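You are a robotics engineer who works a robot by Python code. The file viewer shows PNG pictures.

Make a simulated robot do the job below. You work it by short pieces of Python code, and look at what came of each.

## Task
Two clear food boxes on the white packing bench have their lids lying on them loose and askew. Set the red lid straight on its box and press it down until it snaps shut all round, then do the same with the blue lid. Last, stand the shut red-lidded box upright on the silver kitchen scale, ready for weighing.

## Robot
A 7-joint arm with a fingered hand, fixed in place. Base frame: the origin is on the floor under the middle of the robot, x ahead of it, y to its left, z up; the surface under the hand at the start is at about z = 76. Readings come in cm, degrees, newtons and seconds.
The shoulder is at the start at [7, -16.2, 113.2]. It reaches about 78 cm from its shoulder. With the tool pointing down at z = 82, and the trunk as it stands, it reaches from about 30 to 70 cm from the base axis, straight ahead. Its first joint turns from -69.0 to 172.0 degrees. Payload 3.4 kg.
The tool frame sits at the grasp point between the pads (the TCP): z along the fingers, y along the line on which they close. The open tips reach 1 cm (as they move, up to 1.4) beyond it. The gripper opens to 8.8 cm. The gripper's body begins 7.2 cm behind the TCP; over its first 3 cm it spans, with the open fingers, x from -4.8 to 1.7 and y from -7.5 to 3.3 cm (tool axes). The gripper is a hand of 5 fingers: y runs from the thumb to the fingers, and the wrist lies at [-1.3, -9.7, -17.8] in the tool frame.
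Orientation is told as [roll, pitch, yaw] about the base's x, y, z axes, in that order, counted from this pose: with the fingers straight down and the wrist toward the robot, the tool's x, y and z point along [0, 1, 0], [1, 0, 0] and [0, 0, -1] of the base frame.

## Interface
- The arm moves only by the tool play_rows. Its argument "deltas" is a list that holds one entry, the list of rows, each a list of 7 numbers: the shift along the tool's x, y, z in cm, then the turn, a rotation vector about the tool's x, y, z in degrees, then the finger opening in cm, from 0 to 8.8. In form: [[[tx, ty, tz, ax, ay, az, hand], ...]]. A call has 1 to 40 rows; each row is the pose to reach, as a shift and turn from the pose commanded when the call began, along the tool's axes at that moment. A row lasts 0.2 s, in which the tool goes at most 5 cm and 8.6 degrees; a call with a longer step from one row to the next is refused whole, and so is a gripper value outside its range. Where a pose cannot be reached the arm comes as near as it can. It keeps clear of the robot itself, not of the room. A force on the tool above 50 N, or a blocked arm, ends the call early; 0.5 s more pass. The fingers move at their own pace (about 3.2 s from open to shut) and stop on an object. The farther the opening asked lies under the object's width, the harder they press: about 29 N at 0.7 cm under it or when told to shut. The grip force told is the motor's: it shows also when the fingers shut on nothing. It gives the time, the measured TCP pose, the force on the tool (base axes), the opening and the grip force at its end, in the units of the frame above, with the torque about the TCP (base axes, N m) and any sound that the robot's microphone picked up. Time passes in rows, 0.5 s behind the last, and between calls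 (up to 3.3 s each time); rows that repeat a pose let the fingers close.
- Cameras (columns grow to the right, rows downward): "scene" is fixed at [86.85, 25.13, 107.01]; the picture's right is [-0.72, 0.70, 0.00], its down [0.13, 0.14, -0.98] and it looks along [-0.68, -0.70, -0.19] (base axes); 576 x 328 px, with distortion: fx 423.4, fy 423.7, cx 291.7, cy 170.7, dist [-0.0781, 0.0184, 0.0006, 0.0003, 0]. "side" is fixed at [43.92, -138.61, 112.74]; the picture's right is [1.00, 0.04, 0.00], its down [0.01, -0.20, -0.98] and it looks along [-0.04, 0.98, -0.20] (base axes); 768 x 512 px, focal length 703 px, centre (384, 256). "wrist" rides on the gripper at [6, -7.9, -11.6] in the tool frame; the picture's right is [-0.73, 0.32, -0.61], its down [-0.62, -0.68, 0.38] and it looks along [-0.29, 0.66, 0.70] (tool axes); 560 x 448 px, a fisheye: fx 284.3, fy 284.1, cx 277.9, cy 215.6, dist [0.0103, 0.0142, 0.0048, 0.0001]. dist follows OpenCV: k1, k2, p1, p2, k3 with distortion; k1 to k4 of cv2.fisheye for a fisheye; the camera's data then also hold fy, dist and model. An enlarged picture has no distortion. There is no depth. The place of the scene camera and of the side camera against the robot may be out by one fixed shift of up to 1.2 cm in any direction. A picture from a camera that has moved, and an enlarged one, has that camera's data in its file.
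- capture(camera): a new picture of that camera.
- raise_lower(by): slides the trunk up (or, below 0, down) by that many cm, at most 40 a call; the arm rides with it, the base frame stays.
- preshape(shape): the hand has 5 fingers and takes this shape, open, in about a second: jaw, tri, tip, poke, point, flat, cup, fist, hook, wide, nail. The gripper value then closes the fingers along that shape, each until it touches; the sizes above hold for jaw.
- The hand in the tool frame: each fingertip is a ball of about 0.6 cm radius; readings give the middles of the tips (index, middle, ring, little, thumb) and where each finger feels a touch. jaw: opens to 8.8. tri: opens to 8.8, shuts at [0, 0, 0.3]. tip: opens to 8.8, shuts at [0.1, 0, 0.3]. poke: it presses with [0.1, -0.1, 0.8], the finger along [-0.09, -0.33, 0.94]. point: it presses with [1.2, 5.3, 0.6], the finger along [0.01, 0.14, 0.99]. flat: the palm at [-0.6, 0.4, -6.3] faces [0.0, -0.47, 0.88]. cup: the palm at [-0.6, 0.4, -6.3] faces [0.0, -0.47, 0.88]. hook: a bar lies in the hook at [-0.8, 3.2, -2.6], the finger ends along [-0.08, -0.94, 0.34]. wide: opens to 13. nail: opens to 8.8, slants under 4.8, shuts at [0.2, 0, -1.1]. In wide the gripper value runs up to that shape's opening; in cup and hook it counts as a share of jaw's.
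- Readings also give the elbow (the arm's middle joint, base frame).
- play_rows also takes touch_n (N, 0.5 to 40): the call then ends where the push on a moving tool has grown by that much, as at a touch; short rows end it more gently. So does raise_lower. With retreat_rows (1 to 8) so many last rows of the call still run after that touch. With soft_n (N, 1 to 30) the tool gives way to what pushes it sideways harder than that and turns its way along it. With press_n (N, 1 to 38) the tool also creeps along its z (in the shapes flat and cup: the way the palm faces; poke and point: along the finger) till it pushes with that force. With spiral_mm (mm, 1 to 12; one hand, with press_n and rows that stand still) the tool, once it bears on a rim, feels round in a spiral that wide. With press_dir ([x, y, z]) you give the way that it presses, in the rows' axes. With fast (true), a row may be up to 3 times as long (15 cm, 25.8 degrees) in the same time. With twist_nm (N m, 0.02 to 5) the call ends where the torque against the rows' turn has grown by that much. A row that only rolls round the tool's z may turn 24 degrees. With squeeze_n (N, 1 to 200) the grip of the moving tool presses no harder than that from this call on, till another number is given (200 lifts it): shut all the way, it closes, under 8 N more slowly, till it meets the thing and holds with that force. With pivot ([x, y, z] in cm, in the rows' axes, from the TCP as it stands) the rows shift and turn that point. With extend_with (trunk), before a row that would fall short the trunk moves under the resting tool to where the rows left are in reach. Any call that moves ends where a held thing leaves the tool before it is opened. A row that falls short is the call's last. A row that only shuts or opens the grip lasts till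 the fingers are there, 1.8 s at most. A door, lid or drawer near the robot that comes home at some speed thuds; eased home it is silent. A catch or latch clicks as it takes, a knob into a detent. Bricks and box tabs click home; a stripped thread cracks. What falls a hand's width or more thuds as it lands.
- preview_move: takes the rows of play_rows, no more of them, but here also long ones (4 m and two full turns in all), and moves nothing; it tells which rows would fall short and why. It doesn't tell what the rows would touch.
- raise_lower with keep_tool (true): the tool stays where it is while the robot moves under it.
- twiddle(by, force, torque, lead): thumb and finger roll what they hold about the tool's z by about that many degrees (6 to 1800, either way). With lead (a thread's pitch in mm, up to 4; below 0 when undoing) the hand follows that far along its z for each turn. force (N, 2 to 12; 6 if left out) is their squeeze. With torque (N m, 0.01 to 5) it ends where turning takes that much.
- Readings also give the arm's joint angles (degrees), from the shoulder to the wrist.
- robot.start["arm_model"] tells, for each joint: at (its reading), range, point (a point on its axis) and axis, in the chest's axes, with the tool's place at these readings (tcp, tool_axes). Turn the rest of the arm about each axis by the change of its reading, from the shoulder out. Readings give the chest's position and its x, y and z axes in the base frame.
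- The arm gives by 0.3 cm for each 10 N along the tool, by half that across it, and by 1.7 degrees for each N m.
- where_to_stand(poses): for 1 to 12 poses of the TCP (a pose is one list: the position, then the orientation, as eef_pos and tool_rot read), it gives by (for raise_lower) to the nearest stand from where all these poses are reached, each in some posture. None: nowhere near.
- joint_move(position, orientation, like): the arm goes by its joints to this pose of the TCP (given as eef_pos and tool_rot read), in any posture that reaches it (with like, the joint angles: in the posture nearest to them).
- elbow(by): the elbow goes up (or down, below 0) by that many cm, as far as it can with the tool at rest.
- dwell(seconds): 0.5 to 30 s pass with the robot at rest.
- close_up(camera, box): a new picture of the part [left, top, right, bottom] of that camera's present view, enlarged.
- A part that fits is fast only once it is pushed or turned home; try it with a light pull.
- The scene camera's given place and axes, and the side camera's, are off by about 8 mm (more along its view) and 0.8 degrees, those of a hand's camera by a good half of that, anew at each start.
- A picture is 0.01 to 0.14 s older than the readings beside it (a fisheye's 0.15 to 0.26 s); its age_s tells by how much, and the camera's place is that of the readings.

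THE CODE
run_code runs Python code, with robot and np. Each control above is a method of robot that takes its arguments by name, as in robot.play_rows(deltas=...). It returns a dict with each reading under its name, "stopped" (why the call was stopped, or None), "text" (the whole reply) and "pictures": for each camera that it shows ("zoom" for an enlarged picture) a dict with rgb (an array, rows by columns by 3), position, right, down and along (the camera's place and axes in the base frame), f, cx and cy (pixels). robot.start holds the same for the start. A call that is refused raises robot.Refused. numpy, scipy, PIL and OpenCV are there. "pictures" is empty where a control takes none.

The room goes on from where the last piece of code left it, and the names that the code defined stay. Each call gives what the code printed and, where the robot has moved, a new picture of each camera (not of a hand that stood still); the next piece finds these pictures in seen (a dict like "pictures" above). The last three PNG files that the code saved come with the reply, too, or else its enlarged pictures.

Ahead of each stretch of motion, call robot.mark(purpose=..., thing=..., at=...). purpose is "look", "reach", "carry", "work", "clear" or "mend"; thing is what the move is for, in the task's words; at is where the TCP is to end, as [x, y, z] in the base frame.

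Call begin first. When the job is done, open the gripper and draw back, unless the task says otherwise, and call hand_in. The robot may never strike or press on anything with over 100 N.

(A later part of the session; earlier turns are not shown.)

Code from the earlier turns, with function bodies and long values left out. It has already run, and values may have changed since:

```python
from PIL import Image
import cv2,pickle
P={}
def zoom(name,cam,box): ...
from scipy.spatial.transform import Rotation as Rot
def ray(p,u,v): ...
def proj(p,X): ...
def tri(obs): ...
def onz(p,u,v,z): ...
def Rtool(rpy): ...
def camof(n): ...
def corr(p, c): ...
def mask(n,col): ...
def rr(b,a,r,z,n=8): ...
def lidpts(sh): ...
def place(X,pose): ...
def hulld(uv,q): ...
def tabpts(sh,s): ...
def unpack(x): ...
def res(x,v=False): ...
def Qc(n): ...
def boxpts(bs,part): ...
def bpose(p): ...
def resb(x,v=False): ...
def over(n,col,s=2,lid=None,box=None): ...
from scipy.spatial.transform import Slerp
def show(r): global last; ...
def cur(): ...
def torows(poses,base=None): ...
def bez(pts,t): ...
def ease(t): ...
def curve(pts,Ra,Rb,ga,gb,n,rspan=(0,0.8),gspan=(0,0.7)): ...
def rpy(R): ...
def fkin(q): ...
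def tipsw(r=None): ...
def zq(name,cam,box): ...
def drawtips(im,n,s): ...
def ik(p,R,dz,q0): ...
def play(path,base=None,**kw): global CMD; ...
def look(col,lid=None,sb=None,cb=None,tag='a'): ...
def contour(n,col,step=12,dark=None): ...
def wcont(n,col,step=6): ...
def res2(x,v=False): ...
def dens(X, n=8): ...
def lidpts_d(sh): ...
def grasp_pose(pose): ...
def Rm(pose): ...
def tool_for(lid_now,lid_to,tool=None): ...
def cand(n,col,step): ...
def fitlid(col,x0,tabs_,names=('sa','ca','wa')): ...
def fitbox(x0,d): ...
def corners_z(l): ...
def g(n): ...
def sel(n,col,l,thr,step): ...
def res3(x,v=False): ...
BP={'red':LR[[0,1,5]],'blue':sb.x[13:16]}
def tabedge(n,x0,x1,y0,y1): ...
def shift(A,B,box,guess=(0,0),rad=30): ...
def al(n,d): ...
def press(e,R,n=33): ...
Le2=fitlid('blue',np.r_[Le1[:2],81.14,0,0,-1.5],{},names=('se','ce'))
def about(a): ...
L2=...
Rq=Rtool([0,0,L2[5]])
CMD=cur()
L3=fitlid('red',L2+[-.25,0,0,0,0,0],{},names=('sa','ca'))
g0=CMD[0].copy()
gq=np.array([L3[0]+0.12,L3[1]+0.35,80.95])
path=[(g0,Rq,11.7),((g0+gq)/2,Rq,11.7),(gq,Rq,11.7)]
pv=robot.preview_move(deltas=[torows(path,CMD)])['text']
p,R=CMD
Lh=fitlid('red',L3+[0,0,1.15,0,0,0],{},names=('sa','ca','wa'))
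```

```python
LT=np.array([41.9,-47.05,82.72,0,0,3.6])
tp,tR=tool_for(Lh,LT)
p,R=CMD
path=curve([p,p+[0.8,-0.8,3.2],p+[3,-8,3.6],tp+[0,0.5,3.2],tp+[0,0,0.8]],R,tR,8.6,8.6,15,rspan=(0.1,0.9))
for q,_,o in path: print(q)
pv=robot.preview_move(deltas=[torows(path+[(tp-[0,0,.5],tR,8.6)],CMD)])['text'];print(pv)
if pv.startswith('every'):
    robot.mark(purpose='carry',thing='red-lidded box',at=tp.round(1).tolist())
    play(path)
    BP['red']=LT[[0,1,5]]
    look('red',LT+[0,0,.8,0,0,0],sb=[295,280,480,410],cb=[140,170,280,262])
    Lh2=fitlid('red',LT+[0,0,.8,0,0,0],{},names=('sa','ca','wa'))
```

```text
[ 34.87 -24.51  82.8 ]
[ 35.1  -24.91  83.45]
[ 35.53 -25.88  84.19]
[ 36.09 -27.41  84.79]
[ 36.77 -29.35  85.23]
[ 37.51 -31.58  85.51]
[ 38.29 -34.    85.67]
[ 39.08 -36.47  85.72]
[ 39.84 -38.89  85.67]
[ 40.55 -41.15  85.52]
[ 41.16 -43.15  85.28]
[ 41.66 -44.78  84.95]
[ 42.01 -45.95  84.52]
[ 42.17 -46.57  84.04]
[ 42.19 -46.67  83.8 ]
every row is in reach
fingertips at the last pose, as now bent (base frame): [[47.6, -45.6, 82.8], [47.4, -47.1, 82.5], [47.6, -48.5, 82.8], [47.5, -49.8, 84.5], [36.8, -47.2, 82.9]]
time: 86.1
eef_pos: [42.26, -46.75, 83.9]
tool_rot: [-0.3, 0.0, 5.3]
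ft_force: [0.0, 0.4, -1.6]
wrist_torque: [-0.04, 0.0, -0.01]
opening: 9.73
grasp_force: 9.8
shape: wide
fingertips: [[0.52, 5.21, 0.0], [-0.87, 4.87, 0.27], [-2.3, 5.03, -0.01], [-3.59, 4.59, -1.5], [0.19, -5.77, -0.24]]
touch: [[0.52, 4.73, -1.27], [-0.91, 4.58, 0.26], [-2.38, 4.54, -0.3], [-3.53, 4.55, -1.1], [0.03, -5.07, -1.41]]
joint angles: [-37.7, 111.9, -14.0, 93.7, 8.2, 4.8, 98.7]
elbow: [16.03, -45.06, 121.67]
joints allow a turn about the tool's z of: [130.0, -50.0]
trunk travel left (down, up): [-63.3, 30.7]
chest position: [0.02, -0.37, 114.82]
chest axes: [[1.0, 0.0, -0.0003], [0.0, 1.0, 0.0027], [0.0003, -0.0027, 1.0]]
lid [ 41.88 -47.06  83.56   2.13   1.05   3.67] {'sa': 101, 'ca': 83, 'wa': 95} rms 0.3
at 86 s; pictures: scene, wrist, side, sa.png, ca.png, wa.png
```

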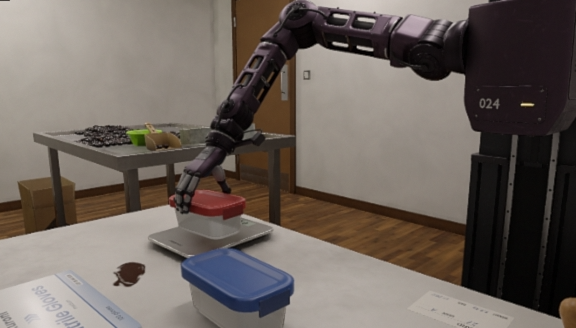

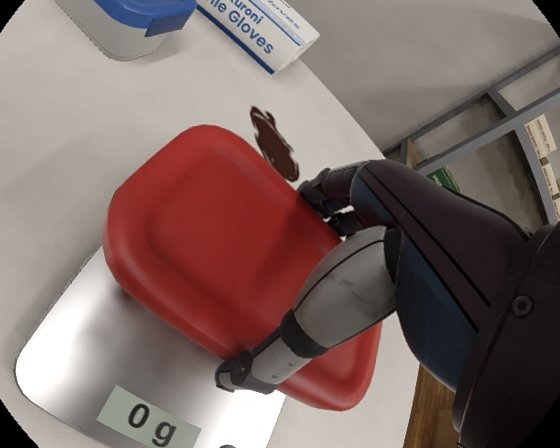

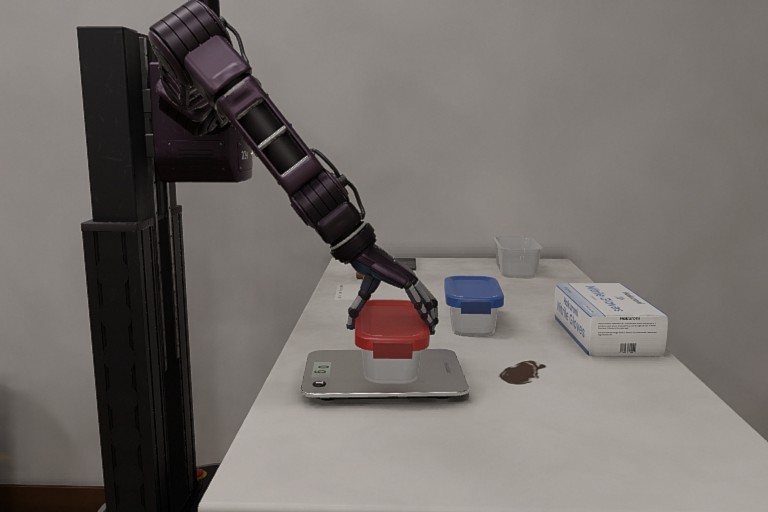

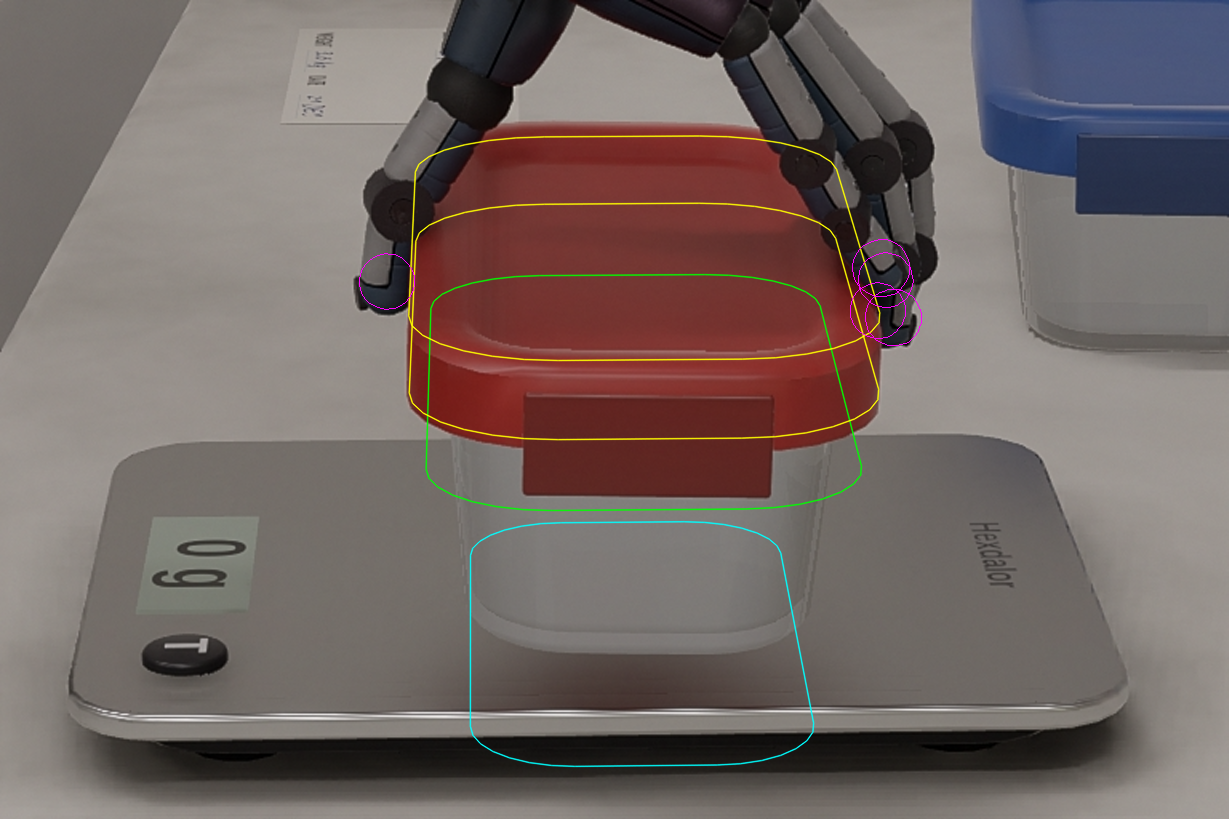

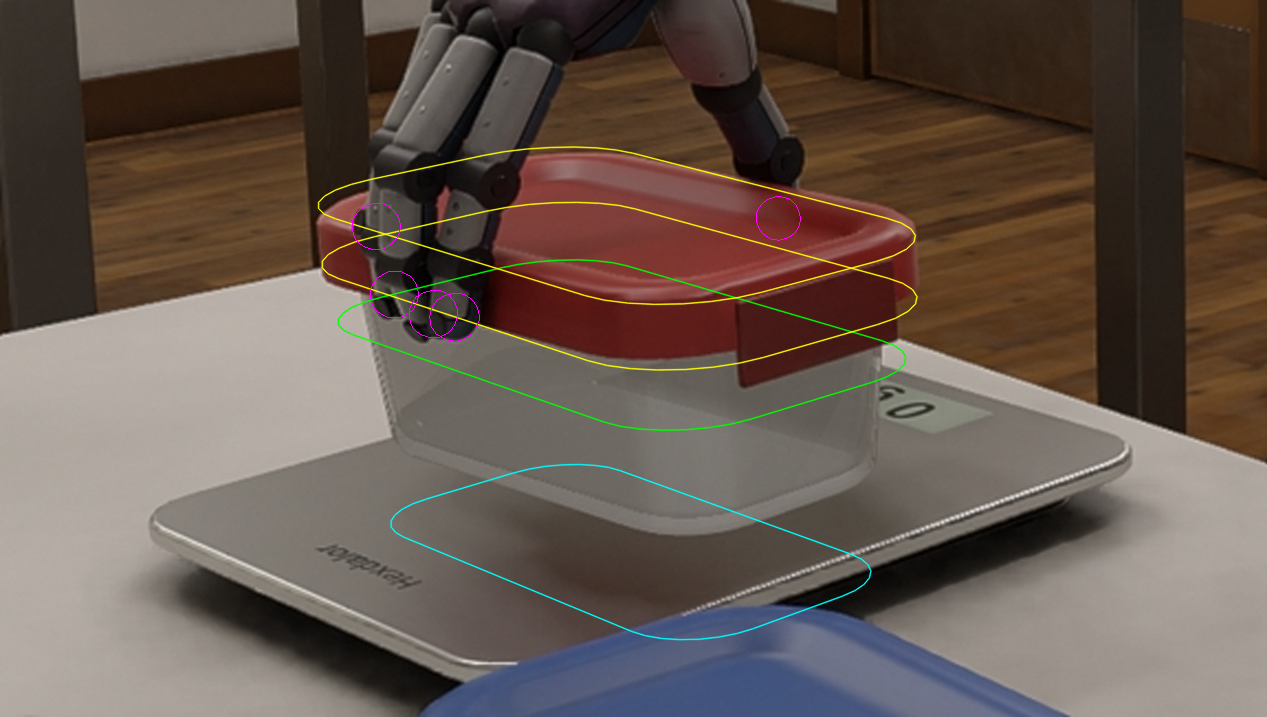

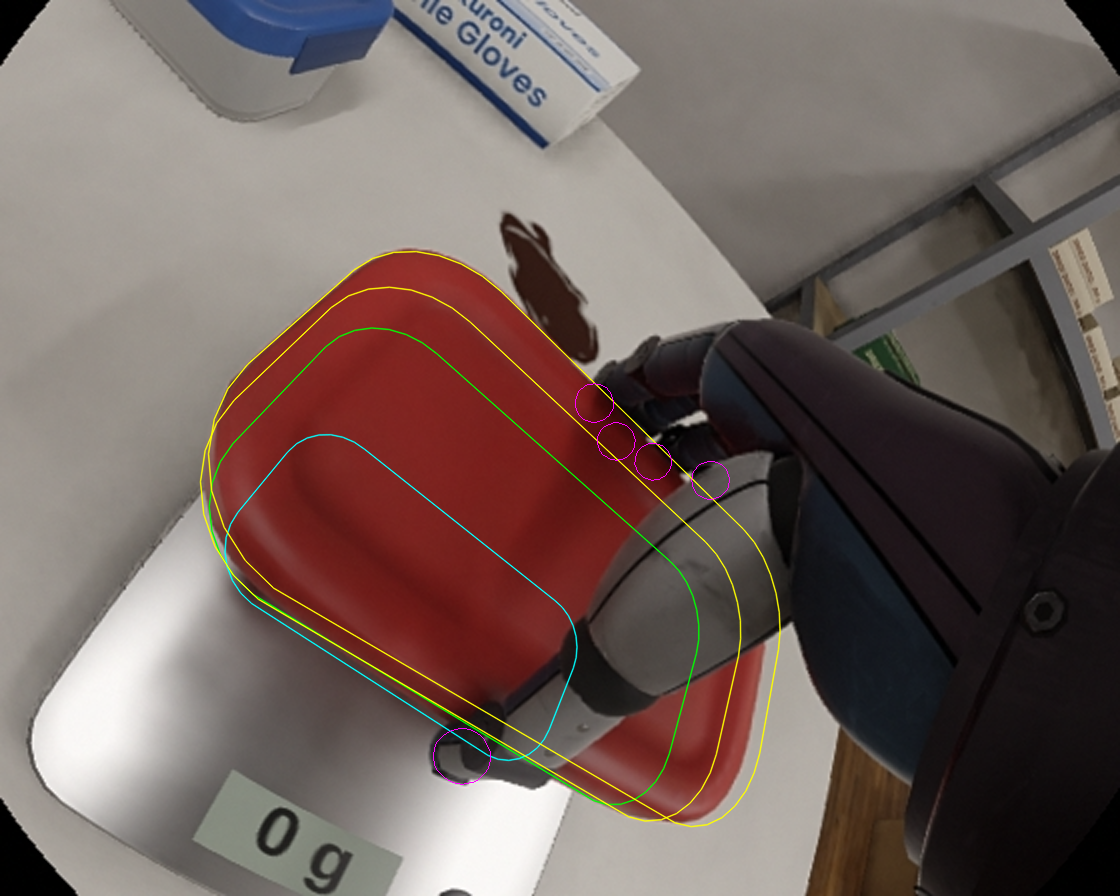

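```python
tp,tR=tool_for(Lh2,LT)
p,R=CMD
sl=Slerp([0,1],Rot.from_matrix([R,tR]))
end=tp-[0,0,0.4]
path=[(p+(end-p)*u,sl(min(1,2.5*u)).as_matrix(),8.6) for u in np.linspace(0,1,8)[1:]]
robot.mark(purpose='carry',thing='red-lidded box',at=tp.round(1).tolist())
r=play(path,touch_n=3.5)
if r['stopped'] or r['ft_force'][2]>1:
    p,R=CMD
    away=p+[-2,0,14]
    robot.mark(purpose='clear',thing='red-lidded box',at=away.round(1).tolist())
    path=[(p,R,12.0)]+curve([p,p+[0,0,7],away],R,R,12,12,9)
    print(robot.preview_move(deltas=[torows(path,CMD)])['text'])
    play(path)
zq('sf','side',[295,270,520,410]);zq('cf','scene',[140,185,305,328]);zq('sg2','side',[420,242,527,342]);zq('cg2','scene',[168,225,305,328]);zq('cf2','scene',[140,170,280,262])
fitlid('red',LT,{},names=('sf','cf2'));fitlid('blue',Le2,{},names=('sg2','cg2'))
for n,s in(('sf',1.6),('cf',2.2)): Image.fromarray(cv2.resize(g(n),None,fx=s,fy=s,interpolation=cv2.INTER_CUBIC)).save(n+'.png')
```

```text
time: 88.1
eef_pos: [42.14, -46.69, 83.12]
tool_rot: [-2.1, -1.0, 5.3]
ft_force: [0.2, -0.3, 0.3]
wrist_torque: [0.06, 0.0, -0.05]
opening: 9.75
grasp_force: 8.8
shape: wide
fingertips: [[0.52, 5.21, 0.0], [-0.91, 5.12, 0.26], [-2.3, 5.03, -0.01], [-3.61, 4.79, -1.62], [0.01, -5.58, -0.15]]
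touch: [[0.54, 4.75, -1.43], [-0.9, 4.61, 0.28], [-2.31, 4.51, -0.33], -, [0.07, -5.11, -1.39]]
joint angles: [-38.5, 110.0, -12.3, 94.8, 7.1, 1.3, 97.0]
elbow: [15.19, -45.41, 121.09]
joints allow a turn about the tool's z of: [120.0, -50.0]
trunk travel left (down, up): [-63.4, 30.6]
chest position: [0.01, -0.35, 114.82]
chest axes: [[1.0, 0.0, -0.0002], [0.0, 1.0, 0.0025], [0.0002, -0.0025, 1.0]]
stopped in row 7: the force on the tool changed by as much as was asked; the commanded pose now lies on the row's line, as far along as the tool got
every row is in reach
fingertips at the last pose, as now bent (base frame): [[45.4, -45.6, 97.3], [45.4, -47.1, 97.0], [45.4, -48.5, 97.4], [45.3, -49.7, 99.0], [34.6, -47.1, 97.3]]
time: 91.4
eef_pos: [40.08, -46.63, 97.05]
tool_rot: [-2.0, -1.2, 5.1]
ft_force: [0.4, -0.5, -0.5]
wrist_torque: [0.02, 0.03, 0.0]
opening: 11.98
grasp_force: 0.0
shape: wide
fingertips: [[0.53, 6.68, -0.75], [-0.89, 6.61, -0.75], [-2.36, 6.53, -1.05], [-3.67, 6.1, -2.82], [-0.01, -6.68, -0.89]]
joint angles: [-9.4, 129.9, -37.3, 105.5, 14.1, 11.8, 101.5]
elbow: [12.27, -40.96, 132.58]
joints allow a turn about the tool's z of: [160.0, -80.0]
trunk travel left (down, up): [-63.4, 30.6]
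chest position: [0.0, -0.34, 114.82]
chest axes: [[1.0, 0.0, -0.0001], [0.0, 1.0, 0.0024], [0.0001, -0.0024, 1.0]]
lid [ 41.98 -46.99  82.82  -0.09   0.08   3.97] {'sf': 120, 'cf2': 109} rms 0.27
lid [ 55.65 -19.1   81.16  -0.04   0.04  -1.47] {'sg2': 133, 'cg2': 141} rms 0.26
at 91 s; pictures: scene, wrist, side, sf.png, cf.png
```

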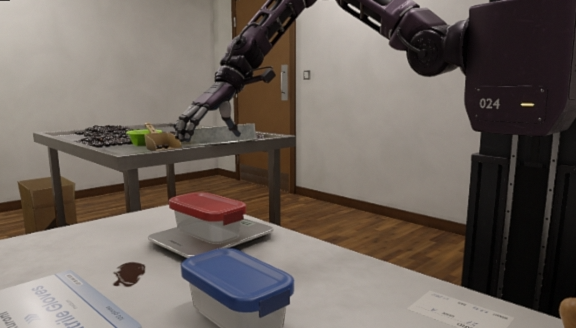

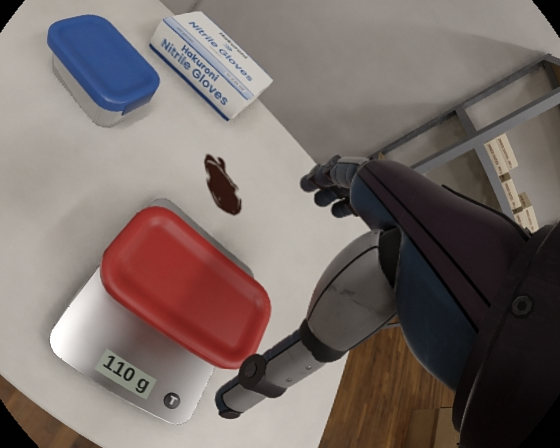

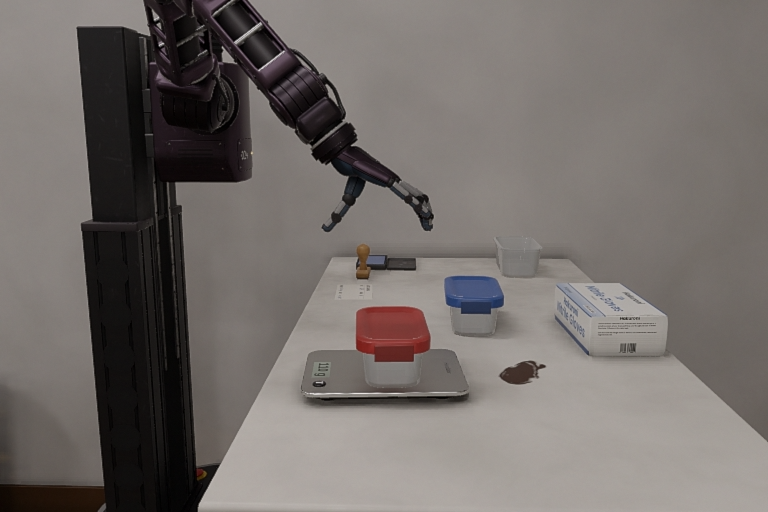

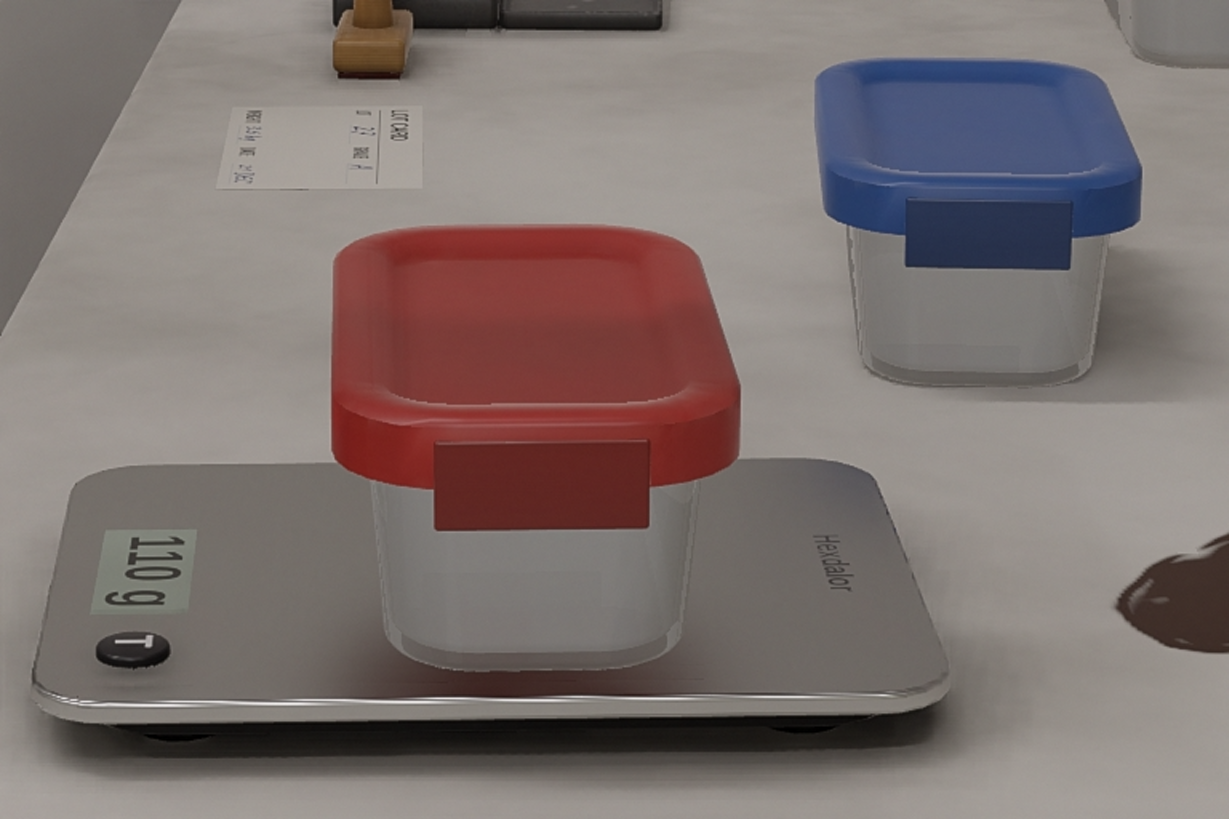

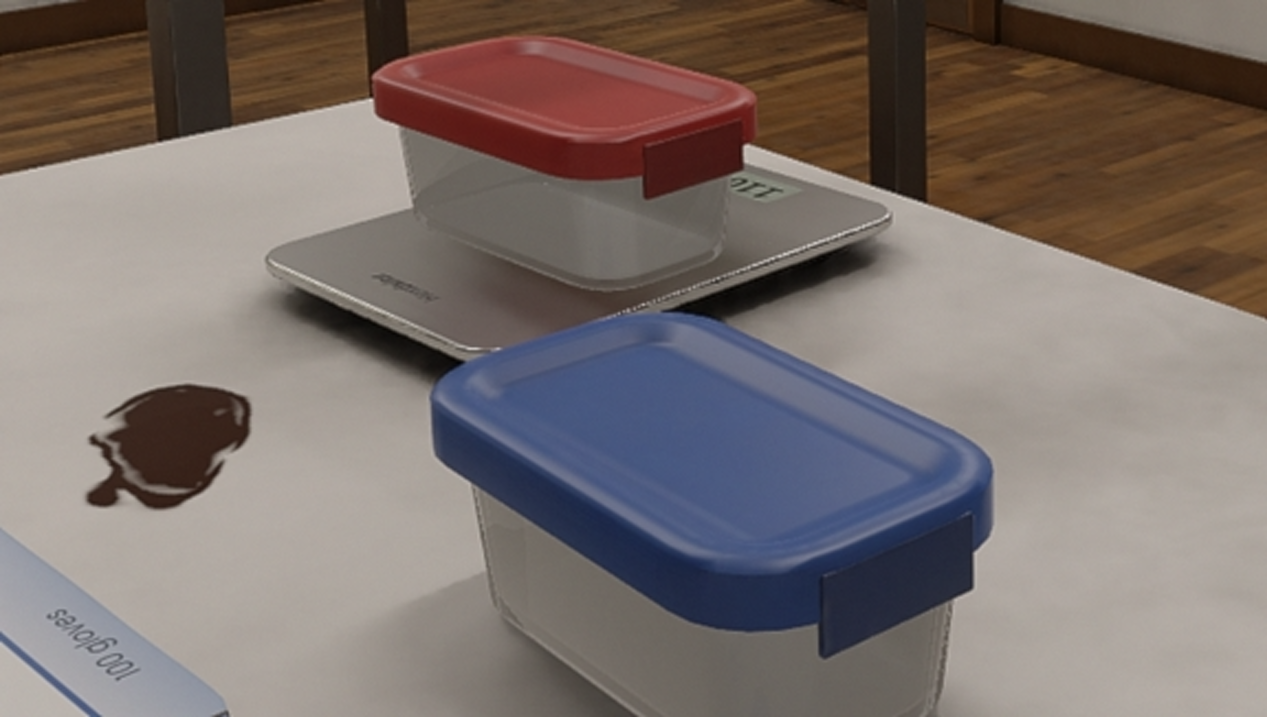

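Request:
hand_in()

```text
Handed in.
```

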